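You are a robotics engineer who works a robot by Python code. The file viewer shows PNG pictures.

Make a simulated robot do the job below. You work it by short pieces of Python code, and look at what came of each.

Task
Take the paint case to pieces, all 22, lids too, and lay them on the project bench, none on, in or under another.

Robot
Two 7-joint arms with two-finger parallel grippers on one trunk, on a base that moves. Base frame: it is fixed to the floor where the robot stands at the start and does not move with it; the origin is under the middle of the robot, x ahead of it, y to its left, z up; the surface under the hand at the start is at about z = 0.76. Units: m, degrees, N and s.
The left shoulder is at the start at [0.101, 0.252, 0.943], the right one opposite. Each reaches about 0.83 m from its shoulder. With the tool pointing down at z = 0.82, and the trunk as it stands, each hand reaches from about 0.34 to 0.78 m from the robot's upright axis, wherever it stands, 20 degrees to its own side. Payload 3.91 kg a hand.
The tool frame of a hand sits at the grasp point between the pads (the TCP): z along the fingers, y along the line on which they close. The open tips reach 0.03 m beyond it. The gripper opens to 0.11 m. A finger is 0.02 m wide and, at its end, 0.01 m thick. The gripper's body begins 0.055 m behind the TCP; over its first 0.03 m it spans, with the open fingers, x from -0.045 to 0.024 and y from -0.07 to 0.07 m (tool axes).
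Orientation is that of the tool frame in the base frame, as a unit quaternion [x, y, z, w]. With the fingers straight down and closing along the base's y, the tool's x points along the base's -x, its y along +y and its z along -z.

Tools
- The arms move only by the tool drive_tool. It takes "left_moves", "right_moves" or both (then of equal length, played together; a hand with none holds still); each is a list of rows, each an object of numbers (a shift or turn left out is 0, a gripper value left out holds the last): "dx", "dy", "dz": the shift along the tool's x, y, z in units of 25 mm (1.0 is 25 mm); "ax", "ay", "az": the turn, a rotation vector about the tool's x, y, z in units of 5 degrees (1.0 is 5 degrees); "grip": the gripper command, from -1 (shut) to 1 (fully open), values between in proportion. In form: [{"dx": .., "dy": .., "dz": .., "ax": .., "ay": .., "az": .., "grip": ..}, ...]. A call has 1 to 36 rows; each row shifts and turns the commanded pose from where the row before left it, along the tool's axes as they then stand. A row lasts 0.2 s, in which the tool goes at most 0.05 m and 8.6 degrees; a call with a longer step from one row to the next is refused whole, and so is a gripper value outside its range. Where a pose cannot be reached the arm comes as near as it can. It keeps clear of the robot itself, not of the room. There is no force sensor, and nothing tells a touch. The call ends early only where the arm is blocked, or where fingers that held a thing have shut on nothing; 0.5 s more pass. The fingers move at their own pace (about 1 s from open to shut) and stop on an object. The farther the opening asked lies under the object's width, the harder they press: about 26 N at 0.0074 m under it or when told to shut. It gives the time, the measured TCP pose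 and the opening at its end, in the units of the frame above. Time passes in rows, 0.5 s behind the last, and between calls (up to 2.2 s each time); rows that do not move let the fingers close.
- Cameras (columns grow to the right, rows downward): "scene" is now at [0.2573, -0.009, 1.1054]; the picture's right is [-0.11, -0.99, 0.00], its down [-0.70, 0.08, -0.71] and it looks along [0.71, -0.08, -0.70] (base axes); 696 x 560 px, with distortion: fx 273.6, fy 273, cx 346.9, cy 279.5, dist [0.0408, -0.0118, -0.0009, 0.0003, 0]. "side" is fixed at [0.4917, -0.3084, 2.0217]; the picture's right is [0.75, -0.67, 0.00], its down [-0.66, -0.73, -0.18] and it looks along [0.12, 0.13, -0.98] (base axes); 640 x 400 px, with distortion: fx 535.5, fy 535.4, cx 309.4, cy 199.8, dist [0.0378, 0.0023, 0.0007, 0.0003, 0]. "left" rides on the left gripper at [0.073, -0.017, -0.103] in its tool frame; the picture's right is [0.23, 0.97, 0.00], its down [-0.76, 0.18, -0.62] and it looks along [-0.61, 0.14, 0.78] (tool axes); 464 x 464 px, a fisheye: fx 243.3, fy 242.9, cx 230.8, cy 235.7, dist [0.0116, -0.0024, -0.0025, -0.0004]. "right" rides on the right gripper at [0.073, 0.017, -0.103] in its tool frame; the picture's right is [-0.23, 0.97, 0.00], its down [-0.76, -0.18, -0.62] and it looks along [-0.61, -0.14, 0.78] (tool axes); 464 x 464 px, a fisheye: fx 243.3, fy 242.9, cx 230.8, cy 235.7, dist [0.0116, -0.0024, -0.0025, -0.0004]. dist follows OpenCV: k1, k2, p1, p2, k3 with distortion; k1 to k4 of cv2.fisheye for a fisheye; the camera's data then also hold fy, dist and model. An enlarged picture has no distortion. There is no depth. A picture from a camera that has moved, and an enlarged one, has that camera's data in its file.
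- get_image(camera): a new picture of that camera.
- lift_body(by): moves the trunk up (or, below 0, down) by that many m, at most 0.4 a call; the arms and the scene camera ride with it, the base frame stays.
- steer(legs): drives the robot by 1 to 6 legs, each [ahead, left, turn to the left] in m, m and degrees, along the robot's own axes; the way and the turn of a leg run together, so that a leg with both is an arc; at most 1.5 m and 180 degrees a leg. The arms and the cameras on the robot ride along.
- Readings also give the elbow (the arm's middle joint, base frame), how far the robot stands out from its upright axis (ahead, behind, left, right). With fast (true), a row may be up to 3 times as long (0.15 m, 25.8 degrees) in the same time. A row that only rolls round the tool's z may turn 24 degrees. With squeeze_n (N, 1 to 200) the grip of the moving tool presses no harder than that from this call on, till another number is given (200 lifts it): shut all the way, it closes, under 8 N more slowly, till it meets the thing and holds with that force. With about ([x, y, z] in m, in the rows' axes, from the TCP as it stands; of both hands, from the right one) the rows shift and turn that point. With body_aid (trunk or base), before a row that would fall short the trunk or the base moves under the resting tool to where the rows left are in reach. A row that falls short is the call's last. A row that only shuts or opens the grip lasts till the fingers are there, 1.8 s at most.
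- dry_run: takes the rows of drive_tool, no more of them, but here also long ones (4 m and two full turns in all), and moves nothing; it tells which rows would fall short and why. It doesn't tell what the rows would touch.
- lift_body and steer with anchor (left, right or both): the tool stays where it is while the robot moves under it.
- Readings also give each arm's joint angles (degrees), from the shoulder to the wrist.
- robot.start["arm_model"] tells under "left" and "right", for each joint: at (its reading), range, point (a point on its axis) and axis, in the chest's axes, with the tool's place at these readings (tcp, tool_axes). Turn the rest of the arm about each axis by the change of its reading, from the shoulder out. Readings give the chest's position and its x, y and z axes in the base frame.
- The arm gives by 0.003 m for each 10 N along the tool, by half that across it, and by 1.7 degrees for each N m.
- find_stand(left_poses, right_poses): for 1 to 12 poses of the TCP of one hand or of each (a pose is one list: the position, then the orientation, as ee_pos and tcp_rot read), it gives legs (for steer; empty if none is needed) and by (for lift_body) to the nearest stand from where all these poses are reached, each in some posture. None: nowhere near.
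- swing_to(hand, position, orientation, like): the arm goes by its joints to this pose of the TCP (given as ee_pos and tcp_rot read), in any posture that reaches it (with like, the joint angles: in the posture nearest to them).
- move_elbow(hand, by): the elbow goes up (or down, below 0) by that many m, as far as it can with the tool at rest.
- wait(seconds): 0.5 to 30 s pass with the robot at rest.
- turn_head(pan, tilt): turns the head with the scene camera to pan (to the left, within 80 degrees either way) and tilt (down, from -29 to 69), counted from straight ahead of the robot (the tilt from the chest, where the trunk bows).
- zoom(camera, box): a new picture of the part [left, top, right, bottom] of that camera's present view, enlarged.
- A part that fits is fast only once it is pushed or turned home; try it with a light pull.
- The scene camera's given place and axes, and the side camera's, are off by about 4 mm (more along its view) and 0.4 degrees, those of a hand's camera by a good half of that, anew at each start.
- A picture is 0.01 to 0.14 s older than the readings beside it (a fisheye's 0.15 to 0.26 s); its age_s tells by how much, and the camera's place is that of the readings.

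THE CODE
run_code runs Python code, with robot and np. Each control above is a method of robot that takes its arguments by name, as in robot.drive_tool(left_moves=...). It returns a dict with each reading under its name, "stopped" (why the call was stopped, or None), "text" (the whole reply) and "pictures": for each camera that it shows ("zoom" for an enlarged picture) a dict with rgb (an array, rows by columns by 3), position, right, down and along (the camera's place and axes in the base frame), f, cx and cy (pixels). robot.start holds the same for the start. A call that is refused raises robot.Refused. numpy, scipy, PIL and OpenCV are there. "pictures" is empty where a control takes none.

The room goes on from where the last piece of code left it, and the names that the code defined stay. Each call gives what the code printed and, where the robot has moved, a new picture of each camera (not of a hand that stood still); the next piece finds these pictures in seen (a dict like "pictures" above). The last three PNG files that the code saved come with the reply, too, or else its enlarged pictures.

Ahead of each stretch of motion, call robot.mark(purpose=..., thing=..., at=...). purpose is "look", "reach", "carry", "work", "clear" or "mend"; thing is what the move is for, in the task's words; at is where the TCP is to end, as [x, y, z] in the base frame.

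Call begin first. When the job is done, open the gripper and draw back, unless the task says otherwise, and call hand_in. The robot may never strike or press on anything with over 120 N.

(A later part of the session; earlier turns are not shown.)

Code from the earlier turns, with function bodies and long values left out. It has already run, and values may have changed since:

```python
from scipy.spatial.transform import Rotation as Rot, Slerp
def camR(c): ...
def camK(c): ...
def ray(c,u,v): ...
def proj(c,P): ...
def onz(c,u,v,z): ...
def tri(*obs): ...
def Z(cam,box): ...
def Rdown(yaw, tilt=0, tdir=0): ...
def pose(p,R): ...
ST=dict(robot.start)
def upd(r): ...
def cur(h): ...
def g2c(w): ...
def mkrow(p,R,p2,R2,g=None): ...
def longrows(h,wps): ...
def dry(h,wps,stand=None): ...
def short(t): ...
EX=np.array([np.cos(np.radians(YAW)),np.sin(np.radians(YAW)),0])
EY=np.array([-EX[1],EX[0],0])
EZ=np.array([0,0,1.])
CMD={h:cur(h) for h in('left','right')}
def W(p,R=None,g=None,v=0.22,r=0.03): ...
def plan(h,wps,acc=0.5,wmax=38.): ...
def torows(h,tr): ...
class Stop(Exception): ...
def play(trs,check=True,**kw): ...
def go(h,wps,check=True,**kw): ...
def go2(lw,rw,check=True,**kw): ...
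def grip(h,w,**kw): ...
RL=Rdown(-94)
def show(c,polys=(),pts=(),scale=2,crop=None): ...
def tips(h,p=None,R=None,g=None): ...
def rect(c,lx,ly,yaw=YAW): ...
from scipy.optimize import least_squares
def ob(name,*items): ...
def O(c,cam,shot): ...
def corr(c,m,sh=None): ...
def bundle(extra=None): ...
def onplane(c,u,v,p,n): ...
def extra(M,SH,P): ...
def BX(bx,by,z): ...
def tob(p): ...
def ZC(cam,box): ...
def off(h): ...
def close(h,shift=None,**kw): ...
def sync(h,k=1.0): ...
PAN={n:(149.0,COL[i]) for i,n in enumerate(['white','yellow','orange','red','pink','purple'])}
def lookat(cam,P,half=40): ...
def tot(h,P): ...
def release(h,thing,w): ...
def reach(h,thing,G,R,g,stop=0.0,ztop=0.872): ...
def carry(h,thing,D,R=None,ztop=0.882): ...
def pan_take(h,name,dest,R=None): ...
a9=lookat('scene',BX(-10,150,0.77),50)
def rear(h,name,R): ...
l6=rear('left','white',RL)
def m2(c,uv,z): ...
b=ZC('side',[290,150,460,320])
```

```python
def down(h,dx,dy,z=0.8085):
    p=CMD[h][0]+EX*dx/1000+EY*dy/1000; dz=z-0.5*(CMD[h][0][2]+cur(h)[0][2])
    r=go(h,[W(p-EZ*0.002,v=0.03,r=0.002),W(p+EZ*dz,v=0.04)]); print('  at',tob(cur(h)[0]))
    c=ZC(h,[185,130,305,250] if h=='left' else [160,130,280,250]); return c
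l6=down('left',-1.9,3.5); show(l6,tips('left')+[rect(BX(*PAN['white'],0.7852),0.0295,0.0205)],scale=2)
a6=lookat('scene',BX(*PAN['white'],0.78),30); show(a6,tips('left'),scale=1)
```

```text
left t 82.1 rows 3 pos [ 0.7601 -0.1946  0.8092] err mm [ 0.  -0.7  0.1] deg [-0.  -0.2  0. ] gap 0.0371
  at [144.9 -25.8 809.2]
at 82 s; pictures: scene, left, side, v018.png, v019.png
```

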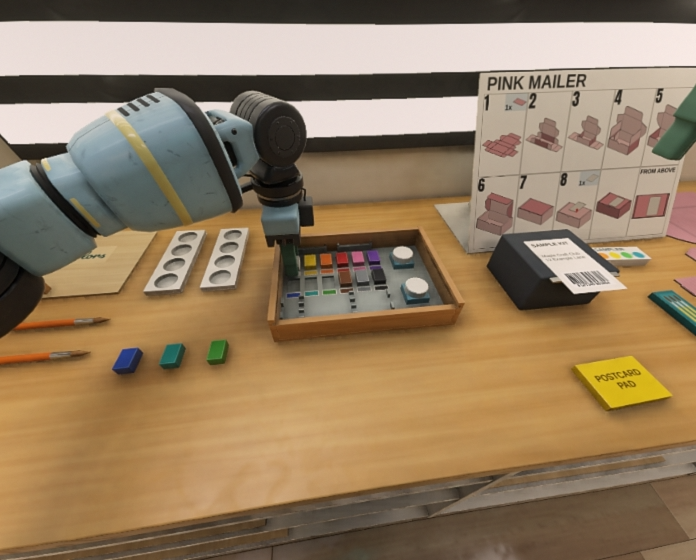

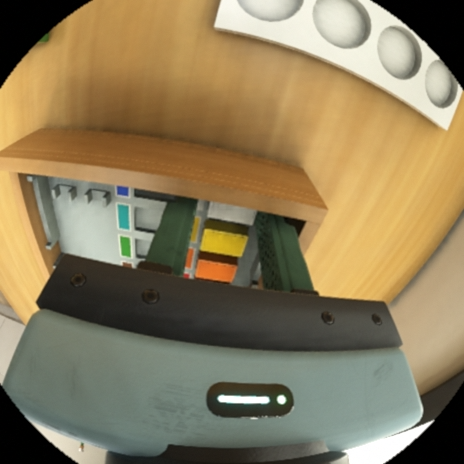

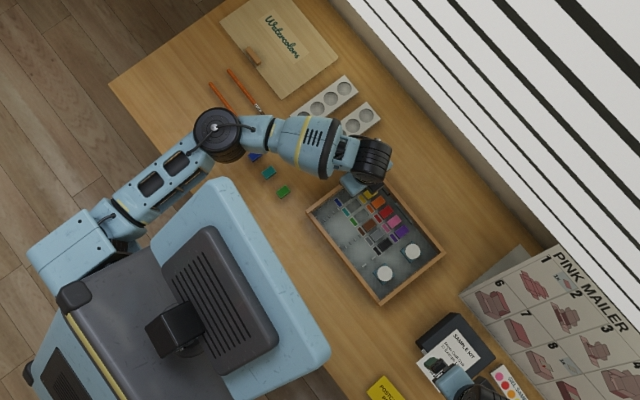

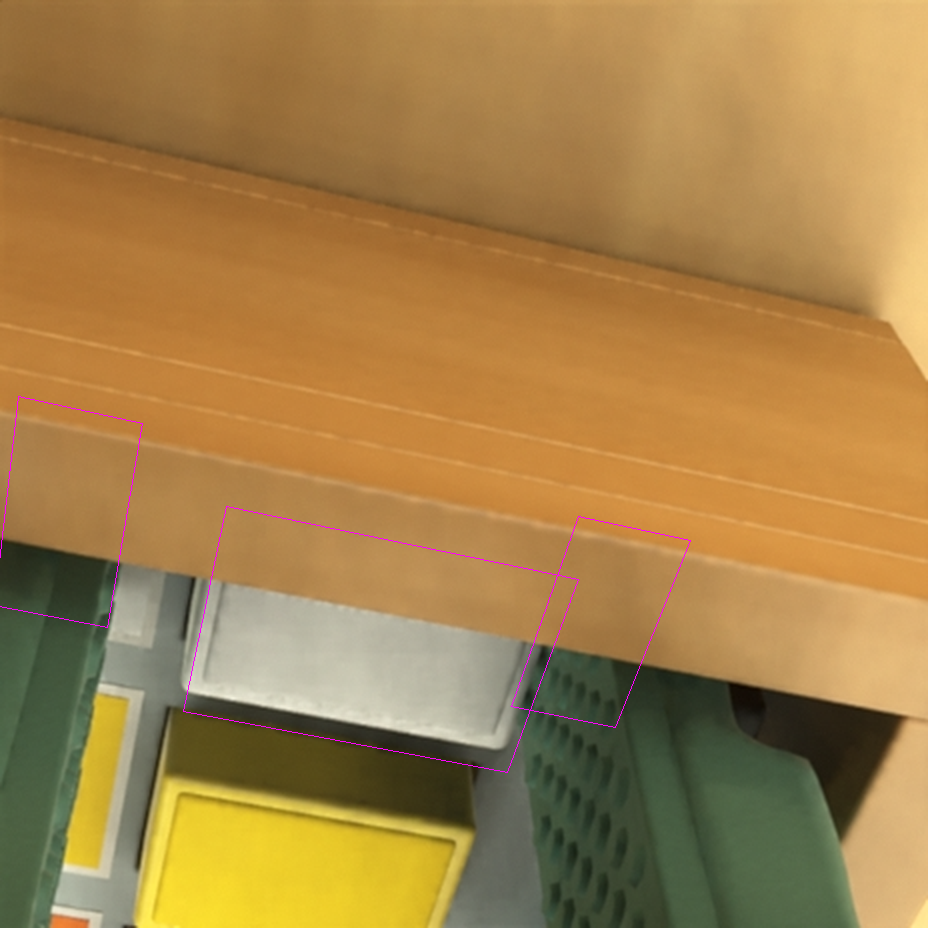

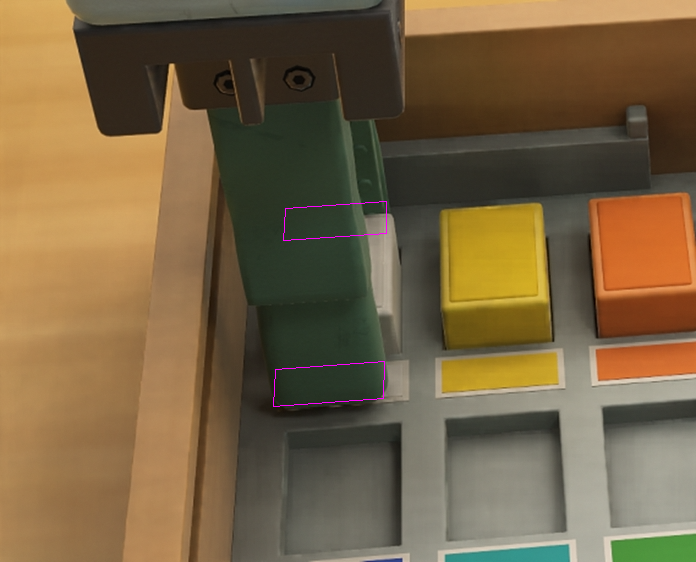

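```python
def pan_take(h,name,dest,R=None,sx=None):
    d=tob(cur(h)[0]); s=EX*((PAN[name][0]-d[0]) if sx is None else sx)/1000
    r=close(h,s if abs(s@EX)>0.0012 else None); assert 0.026<r[h+'_finger_gap']<0.032
    zg=0.5*(cur(h)[0][2]+CMD[h][0][2]); sync(h,0.5)
    r=carry(h,name+' paint pan',BX(*dest,zg-0.0103),R); assert 0.026<r[h+'_finger_gap']<0.032
pan_take('left','white',(60,185),sx=2.5)
l8=ZC('left',[150,70,330,250]); show(l8,scale=1)
release('left','white paint pan',0.037)
l6=rear('left','yellow',RL)
```

```text
left t 82.8 rows 2 pos [ 0.7635 -0.1927  0.8088] err mm [ 0.9  1.4 -0.3] deg [-0.  -0.2  0. ] gap 0.0288
left t 85.8 rows 13 pos [0.6905 0.0214 0.7976] err mm [ 0.4 -0.2 -1.1] deg [-0.  -0.2  0. ] gap 0.0289
left t 86.4 rows 1 pos [0.6905 0.0213 0.7975] err mm [ 0.4 -0.3 -1.2] deg [-0.  -0.2  0. ] gap 0.037
left t 89.2 rows 12 pos [ 0.7608 -0.2277  0.8263] err mm [ 1.1 -1.4  0.3] deg [-0.  -0.2  0. ] gap 0.037
  at [148.  -58.7 826.3]
at 89 s; pictures: scene, left, side, v020.png, v021.png
```

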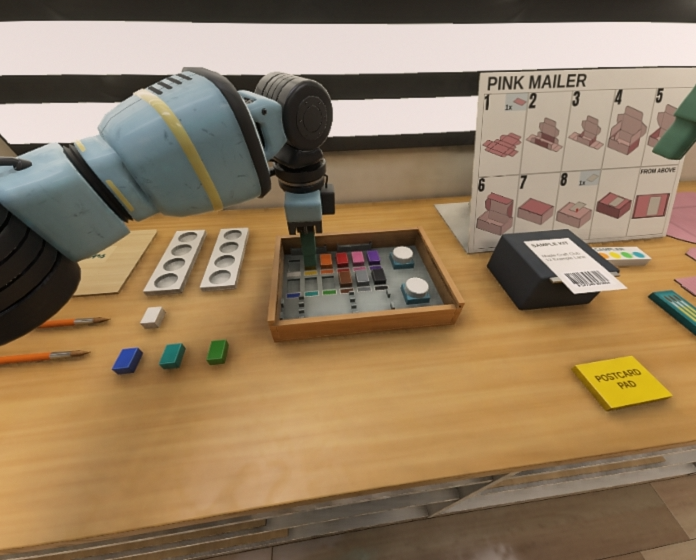

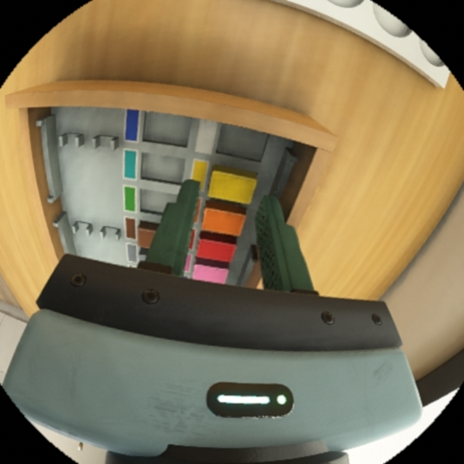

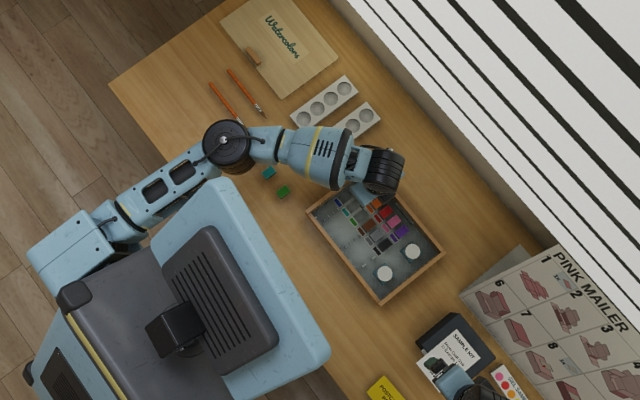

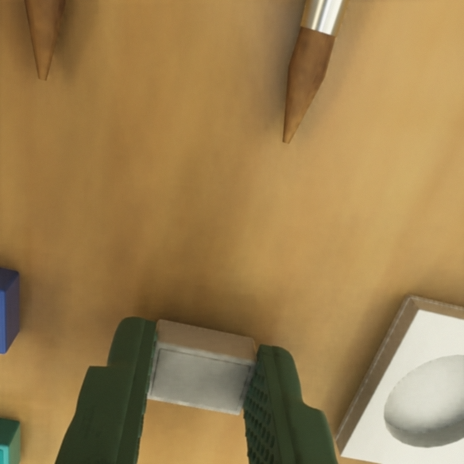

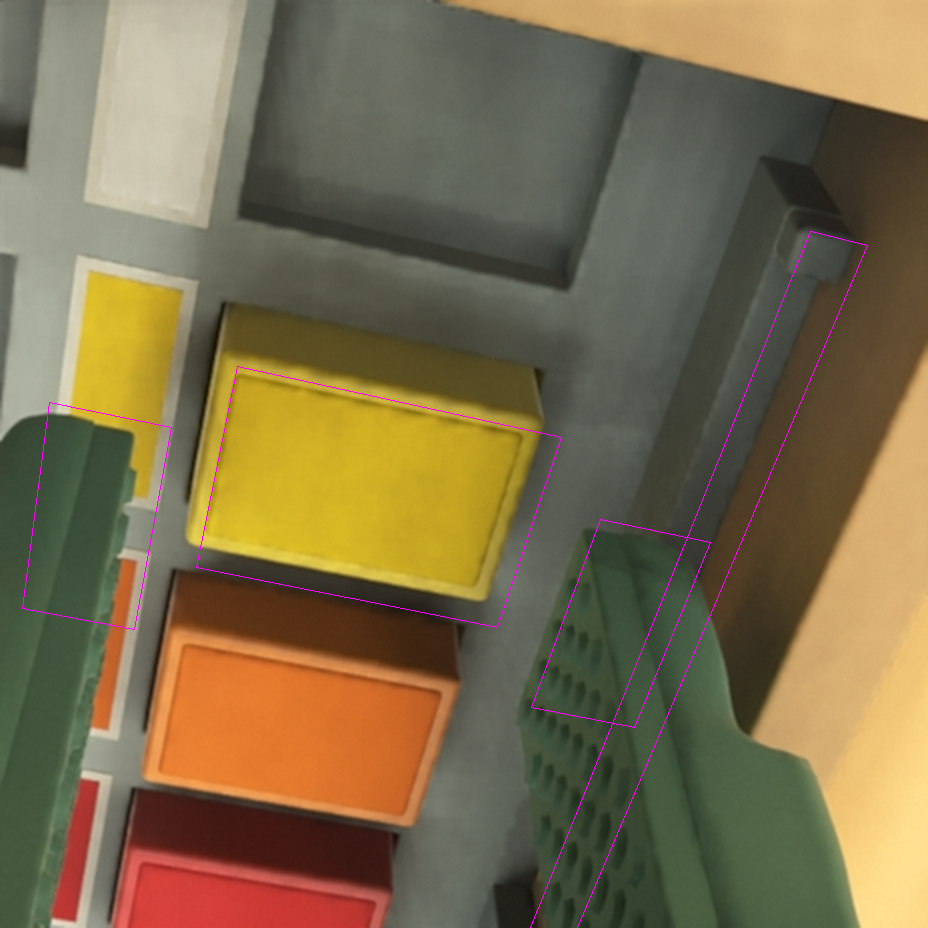

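```python
l6=down('left',-1.8,2.2); show(l6,scale=1)
assert abs(off('left')[2])<0.0028
pan_take('left','yellow',(60,130),sx=2.2)
release('left','yellow paint pan',0.037)
def rear(h,name,R,dx=0,dy=0):
    reach(h,name+' paint pan',BX(146.8+dx,PAN[name][1]+dy,0.8085),R,0.037,stop=0.0175)
    c=ZC(h,[185,130,305,250] if h=='left' else [160,130,280,250])
    show(c,tips(h)+[rect(BX(*PAN[name],0.7852),0.0295,0.0205),rect(BX(179.8,-99,0.788),0.005,0.15)],scale=2); return c
l6=rear('left','orange',RL,-1.2,1.8)
```

```text
left t 90.3 rows 3 pos [ 0.7566 -0.2238  0.81  ] err mm [-1.5  0.2  1.7] deg [-0.  -0.2  0. ] gap 0.037
  at [143.5 -55.1 810. ]
left t 90.9 rows 2 pos [ 0.7602 -0.2248  0.8094] err mm [-0.1 -0.7  1. ] deg [-0.  -0.2  0.2] gap 0.029
left t 93.9 rows 13 pos [ 0.6857 -0.0334  0.7975] err mm [-0.5 -0.1 -1.1] deg [ 0.   0.  -0.1] gap 0.029
left t 94.5 rows 1 pos [ 0.6854 -0.0339  0.7972] err mm [-0.8 -0.6 -1.4] deg [ 0.   0.  -0.1] gap 0.0368
left t 97.3 rows 12 pos [ 0.754  -0.2513  0.8246] err mm [-2.7  1.9 -1.4] deg [ 0.   0.  -0.1] gap 0.0368
  at [142.8 -82.7 824.6]
at 97 s; pictures: scene, left, side, v022.png, v023.png
```

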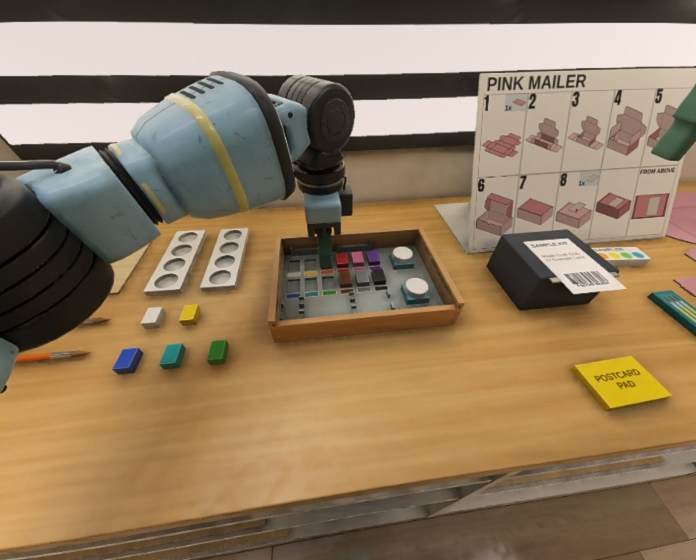

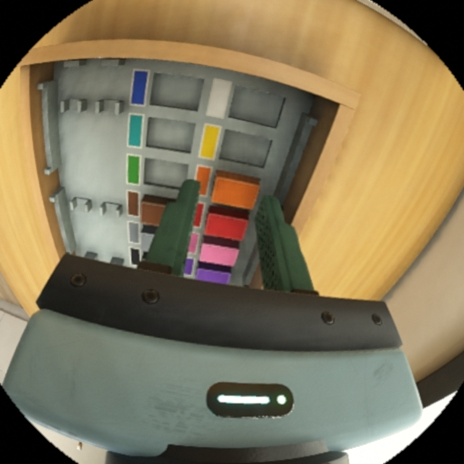

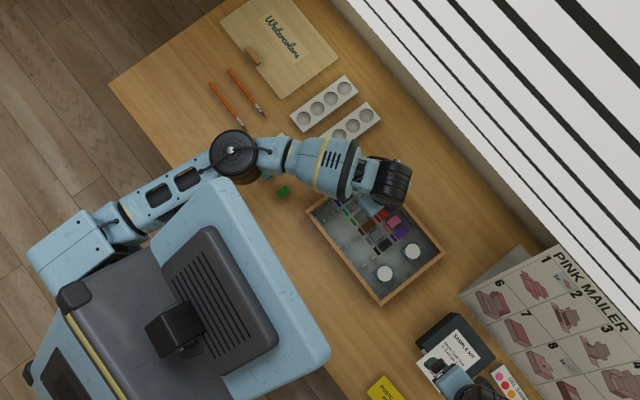

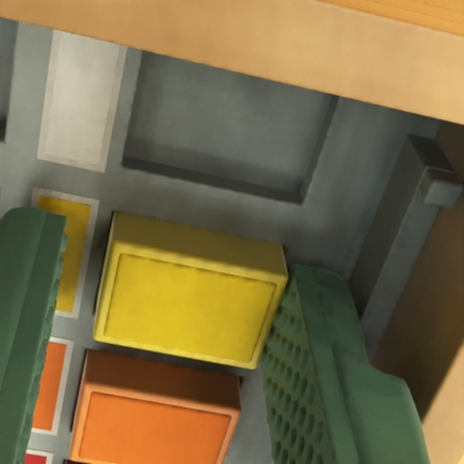

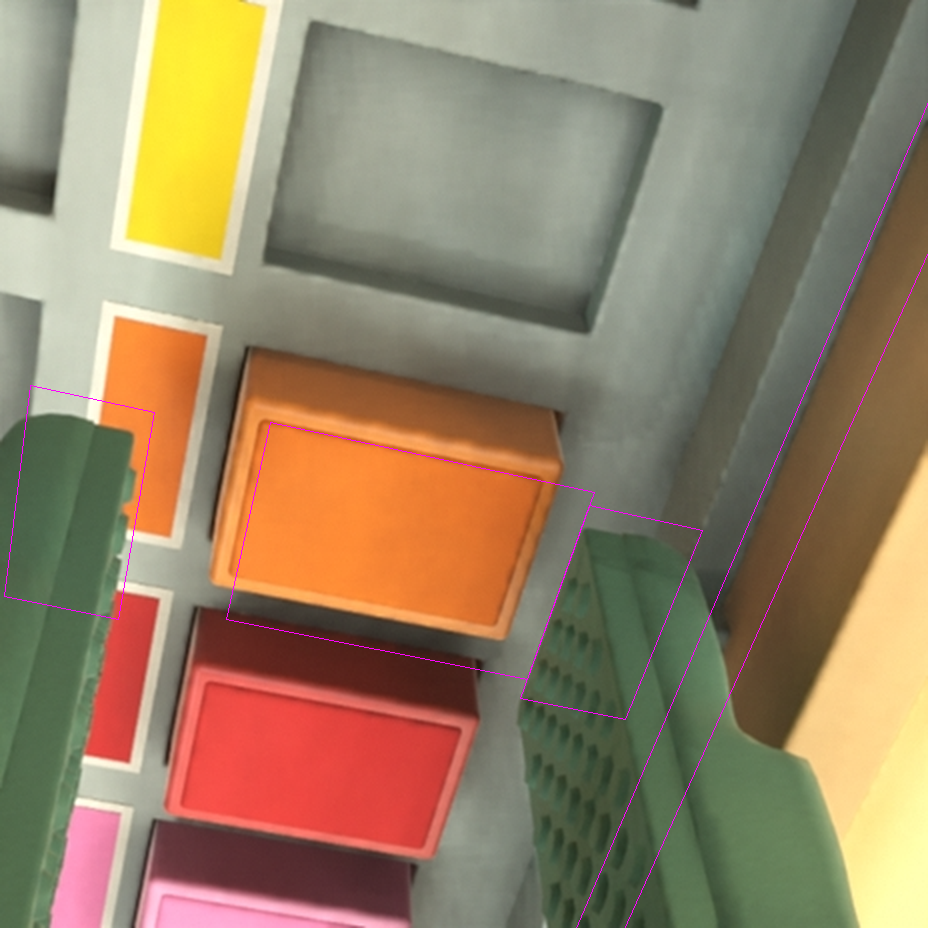

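```python
l6=down('left',1.7,-1.8); show(l6,scale=1)
assert abs(off('left')[2])<0.003
pan_take('left','orange',(60,75),sx=2.0)
print(ST['right_joint angles'],ST['right_ee_pos'],ST['chest position'])
for yaw in(86,-94):
    R=Rdown(yaw)
    print(yaw,short(dry('right',[(BX(98,-115,0.875),R),(BX(98,-115,0.807),R),(BX(-50,-40,0.88),R),(BX(-115,-40,0.797),R),(BX(149,-115,0.88),R),(BX(149,-115,0.807),R),(BX(-115,-150,0.88),R),(BX(-115,-150,0.797),R),(BX(-115,-215,0.79),R),(BX(-115,-285,0.79),R)])))
```

```text
left t 98.2 rows 3 pos [ 0.7576 -0.2548  0.8088] err mm [-0.6  0.3 -0.4] deg [ 0.   0.  -0.1] gap 0.0368
  at [146.7 -86.  808.8]
left t 98.8 rows 2 pos [ 0.7599 -0.2547  0.8092] err mm [-0.3  0.5  0. ] deg [0.  0.2 0. ] gap 0.0287
left t 101.5 rows 12 pos [ 0.6832 -0.0873  0.7981] err mm [ 0.8  0.9 -0.8] deg [-0.1 -0.1  0. ] gap 0.0287
[18.9, 131.2, 40.6, 91.6, 129.4, -100.6, 27.2] [0.5749, -0.5994, 1.0413] [0.2091, -0.1999, 0.9556]
86 right X: row 1, 2, 3, 4, 5, 6, 7, 8 (row 1: joint 2 at its end; short by 0.138 m and 33.0 degrees; another posture of the arm reaches the last pose
-94 right X: row 1, 2, 3, 4, 5, 6, 7, 8, 9 (row 1: joint 2 at its end; short by 0.138 m and 32.0 degrees; another posture of the arm reaches the last pose
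at 102 s; pictures: scene, left, side, v024.png
```

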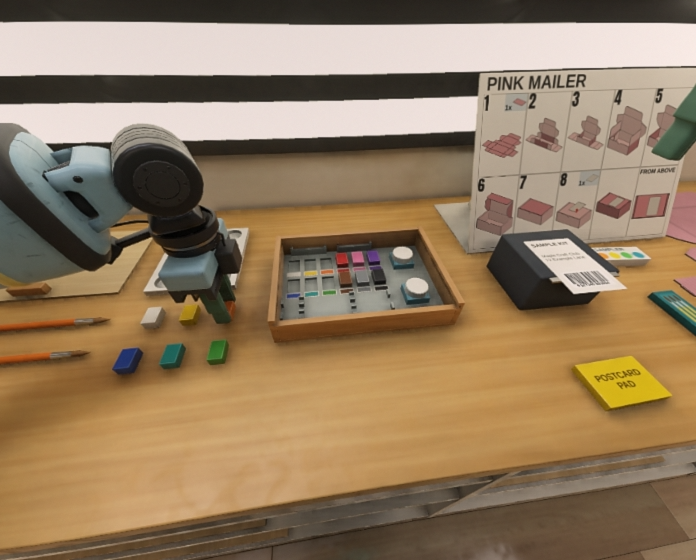

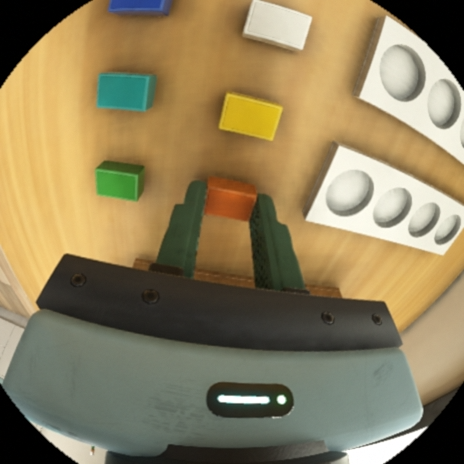

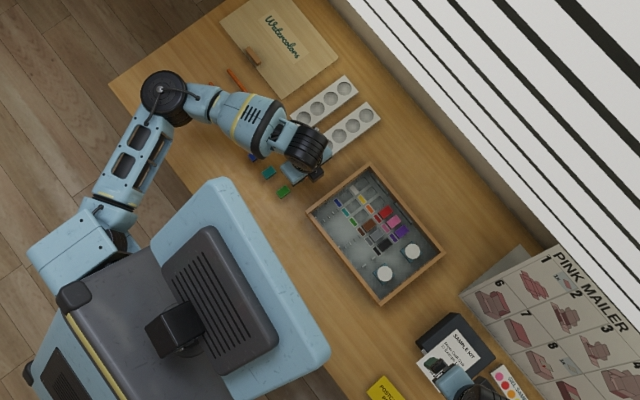

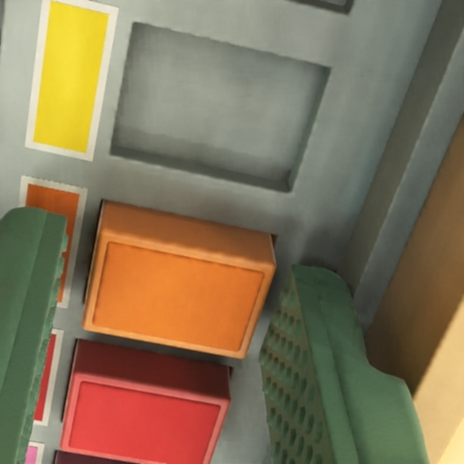

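```python
AM=robot.start['arm_model']
def fk(h,q):
    m=AM[h]; R=np.eye(3); t=np.zeros(3); pts=[]
    for i in range(7):
        p=np.array(m['point'][i]); ax=np.array(m['axis'][i]); ax=ax/np.linalg.norm(ax); pts.append(R@p+t)
        Ri=Rot.from_rotvec(ax*np.radians(q[i]-m['at'][i])).as_matrix(); t=t+R@(p-Ri@p); R=R@Ri
    C=np.array(ST['chest axes']).T; c=np.array(ST['chest position'])
    return c+C@(R@np.array(m['tcp'])+t), Rot.from_matrix(C@R@np.array(m['tool_axes']).T), [c+C@p for p in pts]
for h in('left','right'):
    p,R,pts=fk(h,ST[h+'_joint angles']); print(h,ST[h+'_joint angles'],p,ST[h+'_ee_pos'],R.as_quat(),pts[3],ST[h+'_elbow'])
def ik(h,P,Rt,q0,ez=None):
    rg=np.array(AM[h]['range'])
    def f(q):
        p,R,pts=fk(h,q); r=np.r_[(p-P)*100,(R*Rt.inv()).as_rotvec()*20,(q-q0)*1e-4]
        return r if ez is None else np.r_[r,(pts[3][2]-ez)*5]
    s=least_squares(f,np.clip(q0,rg[:,0]+1,rg[:,1]-1),bounds=(rg[:,0],rg[:,1])); return s.x,s.cost
q0=np.array(ST['right_joint angles']); rng=np.random.default_rng(0)
TG=BX(98.7,-172.6,0.90)
sols=[]
for yaw in(86,):
  for i in range(40):
    rg=np.array(AM['right']['range']); q,cst=ik('right',TG,Rdown(yaw),rng.uniform(rg[:,0],rg[:,1]),1.02)
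    if cst<0.01 and not any(np.abs(q-s).max()<5 for s in sols): sols.append(q); print(yaw,np.round(q),fk('right',q)[2][3])
for q in sols:
    print(np.round(q))
    for t in np.linspace(0,1,9):
        p,R,pts=fk('right',q0+(q-q0)*t); print('   ',np.round(p,3),np.round(R.apply([0,0,1]),2),'el',np.round(pts[3],2),'wr',np.round(pts[5],2))
```

```text
left [130.2, 33.4, -84.2, 98.3, 92.1, -96.2, -24.8] [ 0.684  -0.0876  0.798 ] [0.6832, -0.0873, 0.7981] [ 0.7311  0.6823 -0.0005  0.001 ] [0.5472 0.1873 0.9531] [0.5449, 0.1867, 0.9541]
right [18.9, 131.2, 40.6, 91.6, 129.4, -100.6, 27.2] [ 0.5743 -0.6007  1.0406] [0.5749, -0.5994, 1.0413] [ 0.0356  0.9994 -0.0004  0.0004] [ 0.2906 -0.6965  1.1553] [0.2908, -0.6955, 1.1539]
86 [142.  21. -85.  79. -79. 102. 150.] [ 0.5106 -0.5682  1.02  ]
86 [ 142.   21.  -85.   79.  101. -102.  -30.] [ 0.5106 -0.5682  1.02  ]
[142.  21. -85.  79. -79. 102. 150.]
    [ 0.574 -0.601  1.041] [ 0. -0. -1.] el [ 0.29 -0.7   1.16] wr [ 0.57 -0.6   1.23]
    [ 0.621 -0.766  1.057] [ 0.55 -0.19 -0.81] el [ 0.23 -0.74  1.11] wr [ 0.52 -0.73  1.21]
    [ 0.636 -0.894  1.065] [ 0.82 -0.39 -0.42] el [ 0.2  -0.77  1.03] wr [ 0.48 -0.82  1.14]
    [ 0.67  -0.924  1.058] [ 0.93 -0.37  0.  ] el [ 0.21 -0.79  0.95] wr [ 0.49 -0.85  1.06]
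    [ 0.733 -0.832  1.054] [ 0.94 -0.04  0.34] el [ 0.26 -0.78  0.89] wr [ 0.55 -0.82  0.99]
    [ 0.775 -0.641  1.048] [0.74 0.52 0.43] el [ 0.34 -0.75  0.87] wr [ 0.63 -0.74  0.97]
    [ 0.754 -0.435  1.006] [0.29 0.95 0.07] el [ 0.42 -0.7   0.89] wr [ 0.7  -0.62  0.99]
    [ 0.708 -0.325  0.926] [-0.08  0.79 -0.61] el [ 0.48 -0.64  0.94] wr [ 0.72 -0.47  1.04]
    [ 0.704 -0.338  0.9  ] [-0.  0. -1.] el [ 0.51 -0.57  1.02] wr [ 0.7  -0.34  1.09]
[ 142.   21.  -85.   79.  101. -102.  -30.]
    [ 0.574 -0.601  1.041] [ 0. -0. -1.] el [ 0.29 -0.7   1.16] wr [ 0.57 -0.6   1.23]
    [ 0.534 -0.706  1.024] [ 0.1   0.13 -0.99] el [ 0.23 -0.74  1.11] wr [ 0.52 -0.73  1.21]
    [ 0.511 -0.763  0.965] [ 0.16  0.3  -0.94] el [ 0.2  -0.77  1.03] wr [ 0.48 -0.82  1.14]
    [ 0.526 -0.764  0.893] [ 0.17  0.47 -0.87] el [ 0.21 -0.79  0.95] wr [ 0.49 -0.85  1.06]
    [ 0.574 -0.712  0.838] [ 0.1   0.59 -0.8 ] el [ 0.26 -0.78  0.89] wr [ 0.55 -0.82  0.99]
    [ 0.632 -0.622  0.819] [-0.01  0.62 -0.78] el [ 0.34 -0.75  0.87] wr [ 0.63 -0.74  0.97]
    [ 0.677 -0.515  0.833] [-0.11  0.53 -0.84] el [ 0.42 -0.7   0.89] wr [ 0.7  -0.62  0.99]
    [ 0.699 -0.415  0.864] [-0.13  0.31 -0.94] el [ 0.48 -0.64  0.94] wr [ 0.72 -0.47  1.04]
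    [ 0.704 -0.338  0.9  ] [-0.  0. -1.] el [ 0.51 -0.57  1.02] wr [ 0.7  -0.34  1.09]
at 102 s; pictures: none, as the robot has not moved
```

```python
for st in [(0.14,-0.29,-4.2),(0.14,-0.27,-4.2),(0.15,-0.27,-4.2)]:
    R=RL
    print(st,short(dry('left',[(BX(60,0,0.875),R),(BX(149,-173,0.875),R),(BX(149,-173,0.807),R),(BX(-112,-15,0.88),R),(BX(-112,-15,0.797),R),(BX(-112,-125,0.88),R),(BX(-112,-125,0.797),R),(BX(-112,-250,0.88),R),(BX(-112,-250,0.79),R),(BX(136.5,-222.7,0.885),R),(BX(136.5,-222.7,0.807),R)],st)))
    print(st,short(dry('left',[(BX(136.5,-222.7,0.885),R),(BX(136.5,-222.7,0.82),Rdown(-200)),(BX(136.5,-222.7,0.82),Rdown(-50)),(BX(136.5,-222.7,0.82),Rdown(70))],st)))
```

```text
(0.14, -0.29, -4.2) every row is in reach
(0.14, -0.29, -4.2) every row is in reach
(0.14, -0.27, -4.2) left X: row 10, 11 (row 10: the arm would meet the robot's body; short by 0.024 m and 0.0 degrees; another posture of the arm reaches the last pose
(0.14, -0.27, -4.2) left X: row 1, 2 (row 1: the arm would meet the robot's body; short by 0.016 m and 0.0 degrees; another posture of the arm reaches the last pose
(0.15, -0.27, -4.2) left X: row 10 (row 10: the arm would meet the robot's body; short by 0.015 m and 0.0 degrees; another posture of the arm reaches the last pose
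(0.15, -0.27, -4.2) left X: row 1, 2 (row 1: the arm would meet the robot's body; short by 0.01 m and 0.0 degrees; another posture of the arm reaches the last pose
at 102 s; pictures: scene, side
```

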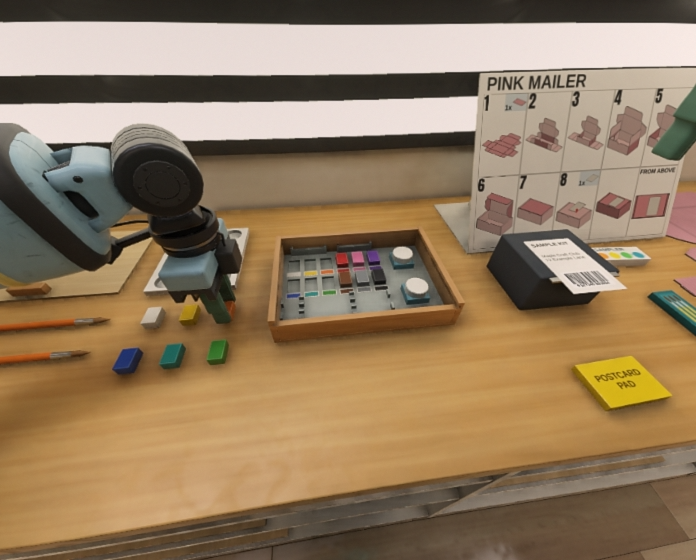

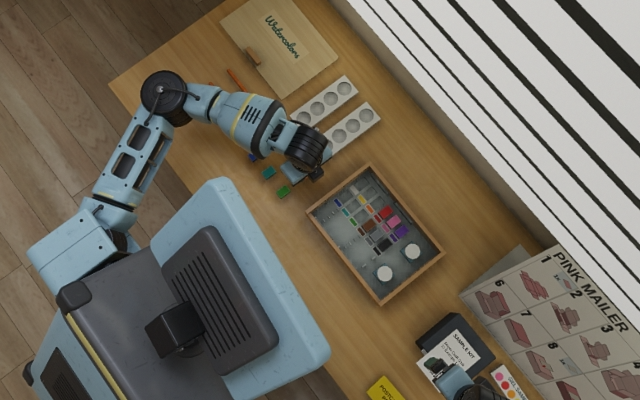

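```python
release('left','orange paint pan',0.039)
p1=CMD['left'][0].copy();p1[2]=0.872
go('left',[W(p1,v=0.16)])
G=BX(*PAN['brown'],0.8075)
robot.mark(purpose='reach',thing='brown paint pan',at=G.tolist())
r=upd(robot.steer(legs=[[0.022,-0.106,0.0]])); print(r['text'])
def best(h):
    p,R,_=fk(h,ST[h+'_joint angles']); p2,R2_=cur(h); return (p+p2)/2,Rot.concatenate([R,R2_]).mean()
for h in CMD: CMD[h]=best(h); print(h,CMD[h][0],(CMD[h][1]*RL.inv()).as_rotvec(degrees=True))
assert not r['stopped']
p2=G.copy();p2[2]=0.868
go('left',[W(p2,RL,r=0.022),W(G+EZ*0.0185,v=0.09)]); print(tob(cur('left')[0]))
l6=ZC('left',[185,130,305,250]); show(l6,tips('left')+[rect(BX(*PAN['brown'],0.7852),0.0295,0.0205)],scale=2)
```

```text
left t 102.1 rows 1 pos [ 0.6839 -0.0876  0.7975] err mm [ 1.5  0.6 -1.4] deg [-0.1 -0.1  0. ] gap 0.0389
left t 103.4 rows 4 pos [ 0.6814 -0.089   0.8705] err mm [-1.  -0.8 -1.5] deg [-0.1 -0.1  0. ] gap 0.0389
time: 105.2
left_ee_pos: [0.6961, -0.1954, 0.8714]
left_tcp_rot: [0.732, 0.681, 0.0, 0.001]
left_finger_gap: 0.0389
left_joint angles: [137.0, 32.0, -81.0, 95.3, 98.3, -102.5, -25.1]
left_elbow: [0.5593, 0.0742, 0.9908]
right_ee_pos: [0.5874, -0.7081, 1.0405]
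right_tcp_rot: [0.037, 0.999, 0.0, 0.001]
right_finger_gap: 0.11
right_joint angles: [18.8, 131.2, 40.6, 91.6, 129.4, -100.6, 27.2]
right_elbow: [0.3004, -0.8025, 1.1564]
trunk travel left (down, up): [-0.203, 0.311]
robot x, y, heading: [0.1394, -0.3032, -4.2]
stands out: [0.605, 0.324, 0.473, 0.569]
chest position: [0.2221, -0.3065, 0.9555]
chest axes: [[0.7772, -0.0568, -0.6267], [0.0731, 0.9973, 0.0003], [0.625, -0.046, 0.7792]]
head pan, tilt: [-6.3, 44.8]
left [ 0.6959 -0.1954  0.8712] [-0.0536 -0.0641 -0.0914]
right [ 0.587  -0.7081  1.0402] [-0.0417 -0.0192 89.7836]
left t 106.8 rows 6 pos [ 0.7071 -0.2802  0.8258] err mm [-0.6  0.2 -0.2] deg [-0.1 -0.1 -0.1] gap 0.0389
[  98.  -114.8  825.8]
at 107 s; pictures: scene, right, left, side, v025.png
```

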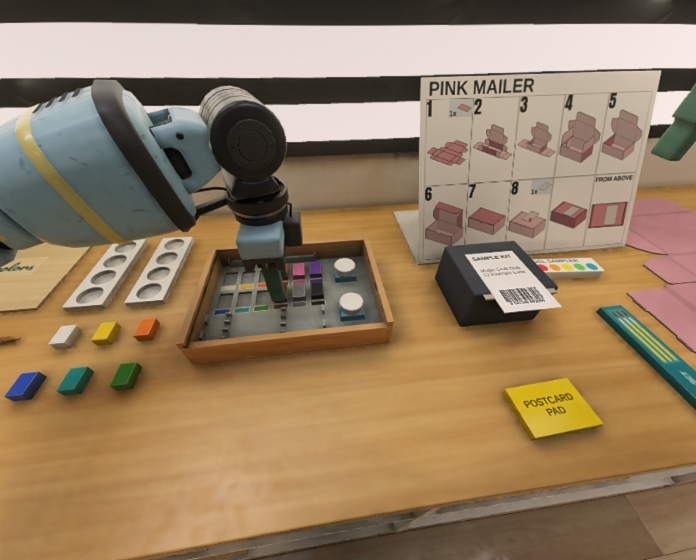

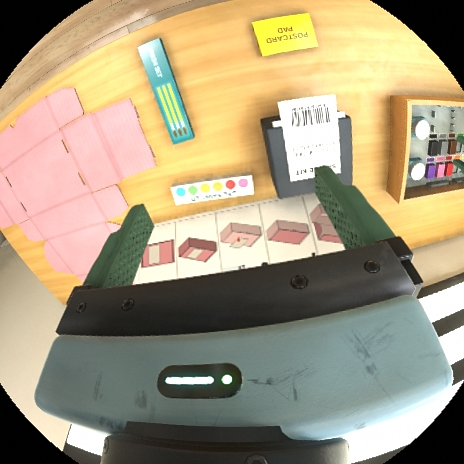

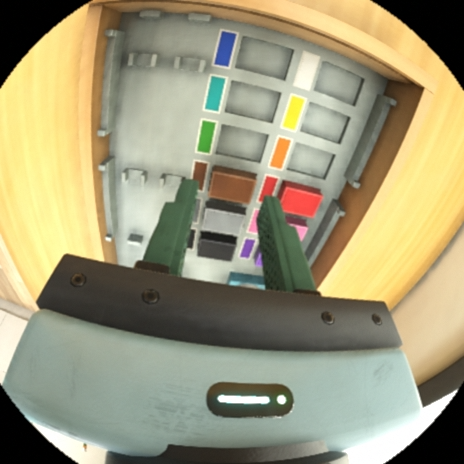

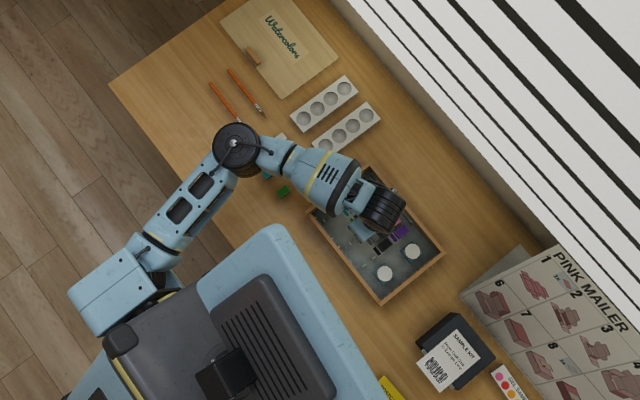

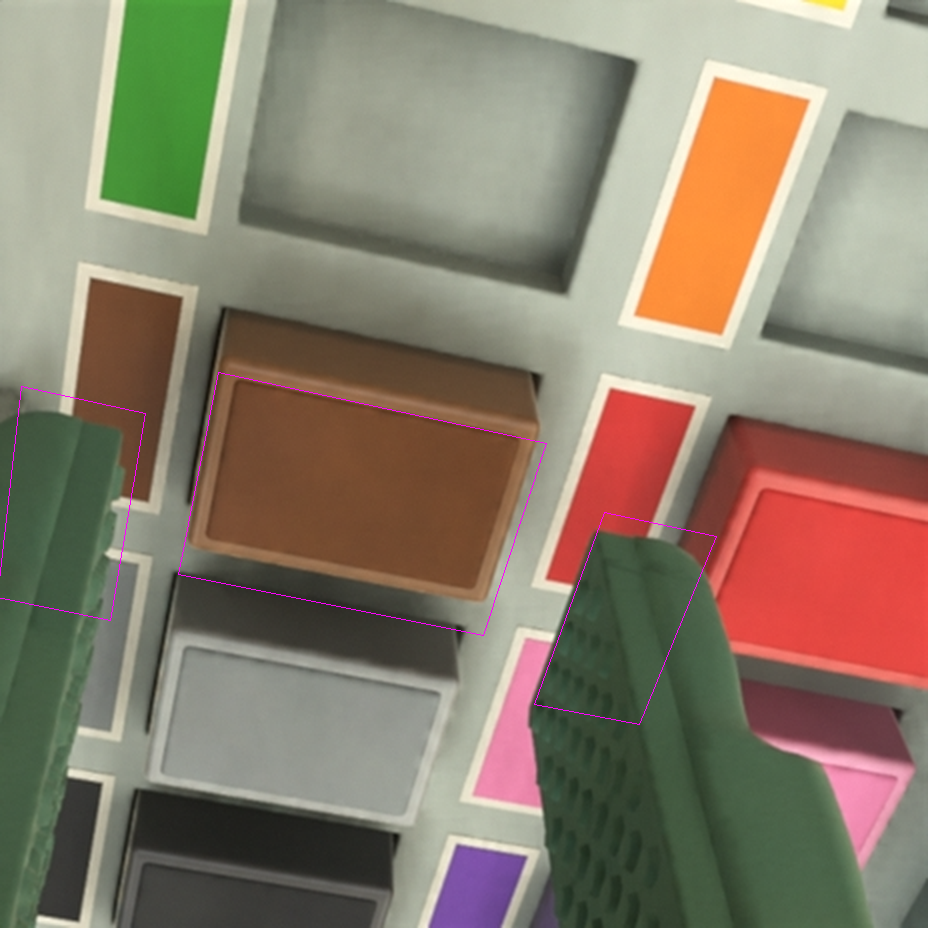

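```python
def pan_take(h,name,dest,R=None,sx=0):
    s=EX*sx/1000
    r=close(h,s if abs(sx)>1.2 else None); assert 0.026<r[h+'_finger_gap']<0.032
    zg=CMD[h][0][2]
    r=carry(h,name+' paint pan',BX(*dest,zg-0.0103),R,ztop=0.872); assert 0.026<r[h+'_finger_gap']<0.032
go('left',[W(G+EY*0.001,v=0.05)])
pan_take('left','brown',(-112,-15))
release('left','brown paint pan',0.039)
for n,by in(('grey',-70),('black',-125)):
    reach('left',n+' paint pan',BX(*PAN[n],0.8075)+EY*0.001,RL,0.039,ztop=0.862)
    assert abs(off('left')[2])<0.0035
    l6=ZC('left',[150,110,310,270])
    pan_take('left',n,(-112,by))
    if n=='grey': release('left',n+' paint pan',0.039)
```

```text
left t 107.7 rows 3 pos [ 0.7066 -0.2795  0.8079] err mm [-1.2 -0.1  0.4] deg [-0.1 -0.1 -0.1] gap 0.0389
left t 108.2 rows 1 pos [ 0.7067 -0.2793  0.8079] err mm [-1.1  0.1  0.4] deg [-0.1 -0.1 -0.1] gap 0.0289
left t 111.3 rows 13 pos [ 0.5031 -0.1656  0.7978] err mm [-1.4  0.4  0.6] deg [-0.1 -0.1 -0.1] gap 0.0289
left t 111.8 rows 1 pos [ 0.5031 -0.1656  0.7977] err mm [-1.4  0.4  0.5] deg [-0.1 -0.1 -0.1] gap 0.0393
left t 114.6 rows 12 pos [ 0.7061 -0.3081  0.8078] err mm [0.3 0.  0.3] deg [-0.  -0.2 -0.1] gap 0.0393
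  at [  99.  -142.7  807.8]
left t 115.2 rows 1 pos [ 0.7059 -0.3083  0.8077] err mm [ 0.1 -0.2  0.2] deg [-0.  -0.2  0. ] gap 0.0289
left t 118.1 rows 12 pos [ 0.5002 -0.2229  0.7985] err mm [-0.5 -2.1  1.3] deg [-0.2 -0.2 -0.1] gap 0.0289
left t 118.6 rows 1 pos [ 0.5006 -0.2231  0.7983] err mm [-0.1 -2.3  1.1] deg [-0.2 -0.2  0. ] gap 0.0389
left t 121.4 rows 12 pos [ 0.7028 -0.3363  0.8087] err mm [-1.   0.6  1.2] deg [-0.  -0.2  0. ] gap 0.0389
  at [  97.7 -171.1  808.7]
left t 121.9 rows 1 pos [ 0.7028 -0.3364  0.8086] err mm [-1.   0.5  1.1] deg [-0.  -0.2  0. ] gap 0.0288
left t 124.8 rows 12 pos [ 0.4952 -0.276   0.7975] err mm [-1.7 -0.3  0.3] deg [-0.  -0.2 -0.1] gap 0.0288
at 125 s; pictures: scene, left, side, 259_zoom.png, 266_zoom.png
```

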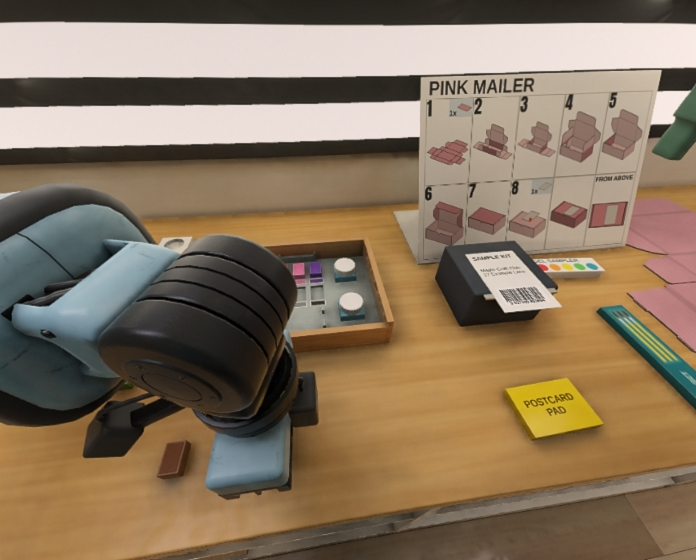

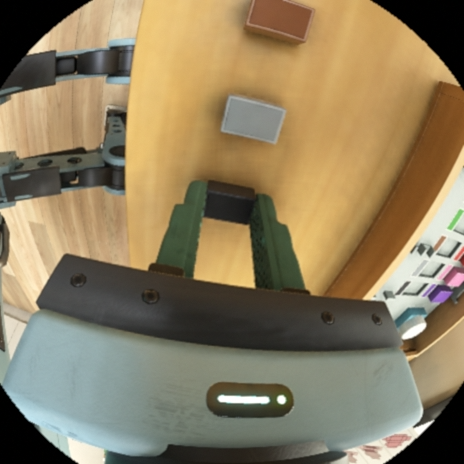

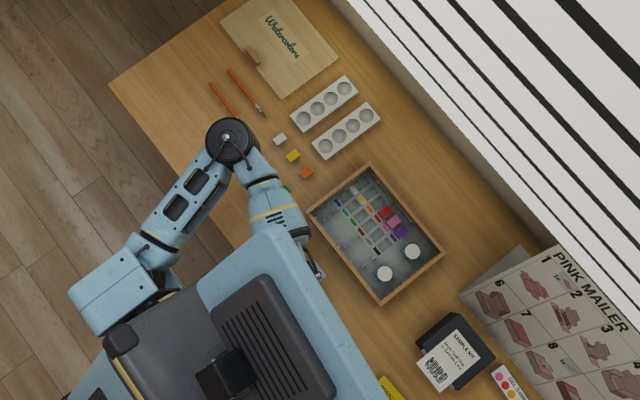

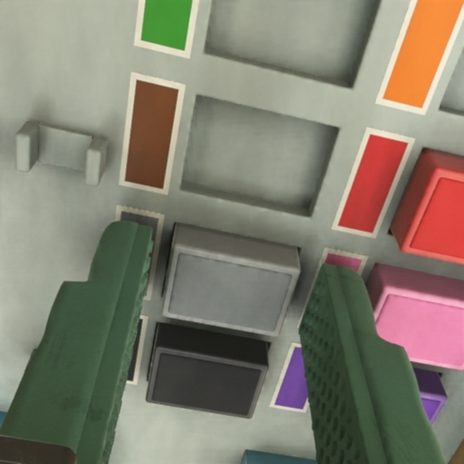

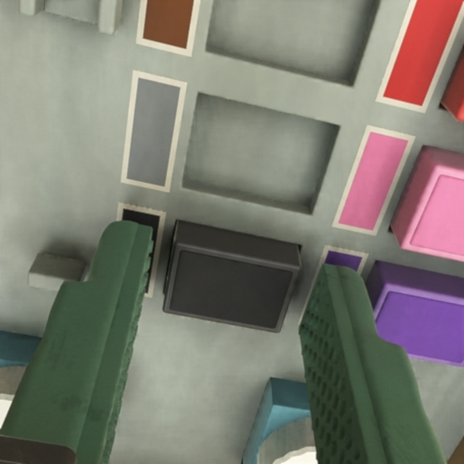

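```python
release('left','black paint pan',0.037)
def rear(h,name,R,dx=0,dy=0,stop=0.0175):
    reach(h,name+' paint pan',BX(146.8+dx,PAN[name][1]+dy,0.8085),R,0.037,stop=stop,ztop=0.862)
    c=ZC(h,[185,130,305,250]); show(c,scale=2); return c
l6=rear('left','red',RL,0.3,1.0)
```

```text
left t 125.3 rows 1 pos [ 0.4953 -0.276   0.7972] err mm [-1.6 -0.3  0. ] deg [-0.  -0.2 -0.1] gap 0.0368
left t 128.1 rows 12 pos [ 0.7554 -0.2837  0.8268] err mm [-0.7 -0.9  0.8] deg [-0.  -0.2  0. ] gap 0.0368
  at [ 146.5 -115.   826.8]
at 128 s; pictures: scene, left, side, v026.png
```

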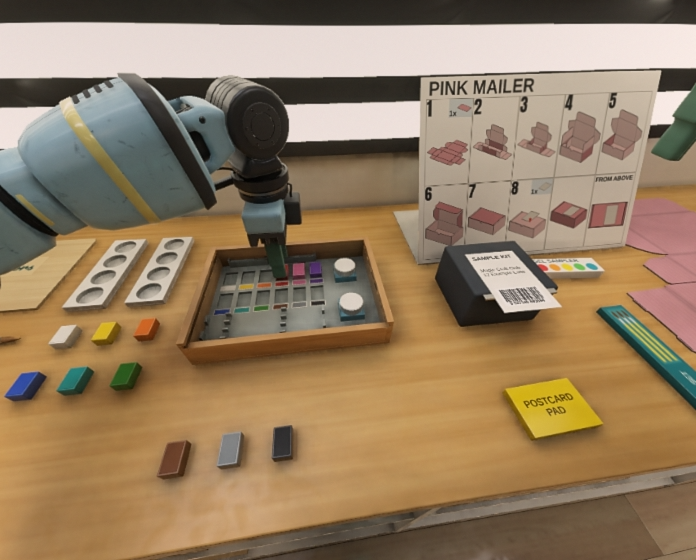

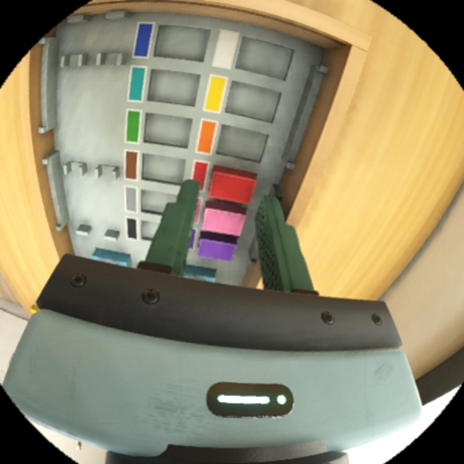

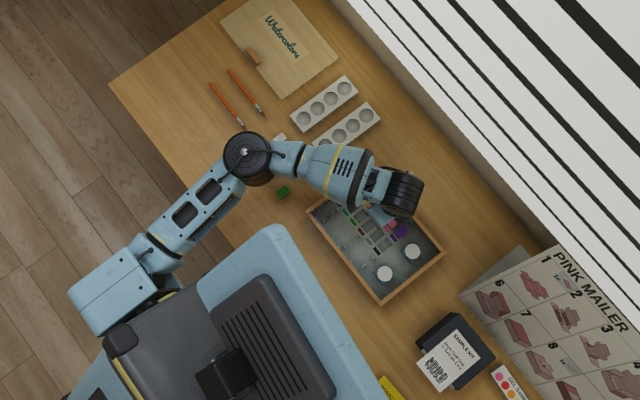

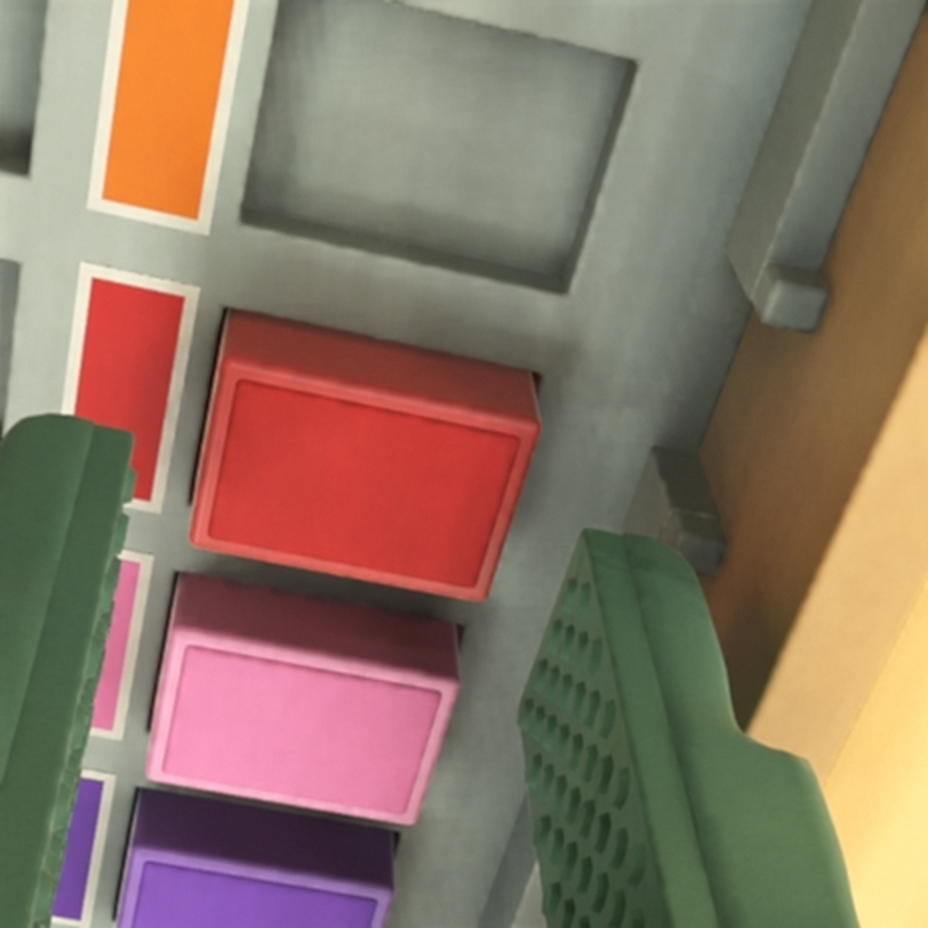

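```python
def down(h,dx,dy,z=0.8085):
    p=CMD[h][0]+EX*dx/1000+EY*dy/1000; dz=z-p[2]
    r=go(h,[W(p-EZ*0.002,v=0.03,r=0.002),W(p+EZ*dz,v=0.04)]); print('  at',tob(cur(h)[0]))
    return ZC(h,[185,130,305,250])
l6=down('left',-1.5,1.0); show(l6,scale=1)
assert abs(off('left')[2])<0.003
pan_take('left','red',(-50,-15),sx=1.8)
release('left','red paint pan',0.037)
l6=rear('left','pink',RL,-1.2,2.0)
```

```text
left t 128.9 rows 3 pos [ 0.7547 -0.2822  0.8096] err mm [ 0.  -0.5  1.1] deg [-0.  -0.2 -0.1] gap 0.0368
  at [ 145.7 -113.5  809.6]
left t 129.6 rows 2 pos [ 0.7559 -0.2831  0.8103] err mm [-0.6 -1.3  1.8] deg [-0.  -0.2  0. ] gap 0.029
left t 132.3 rows 12 pos [ 0.5648 -0.1701  0.7983] err mm [-1.6  0.2  0.1] deg [-0.  -0.2 -0.1] gap 0.0289
left t 132.9 rows 1 pos [ 0.5648 -0.1702  0.7982] err mm [-1.6  0.1  0. ] deg [ 0.1 -0.1  0. ] gap 0.0367
left t 135.6 rows 11 pos [ 0.7522 -0.3096  0.825 ] err mm [-0.5  0.8 -1. ] deg [ 0.1 -0.1 -0.1] gap 0.0367
  at [ 145.1 -141.   825. ]
at 136 s; pictures: scene, left, side, v027.png, v028.png
```

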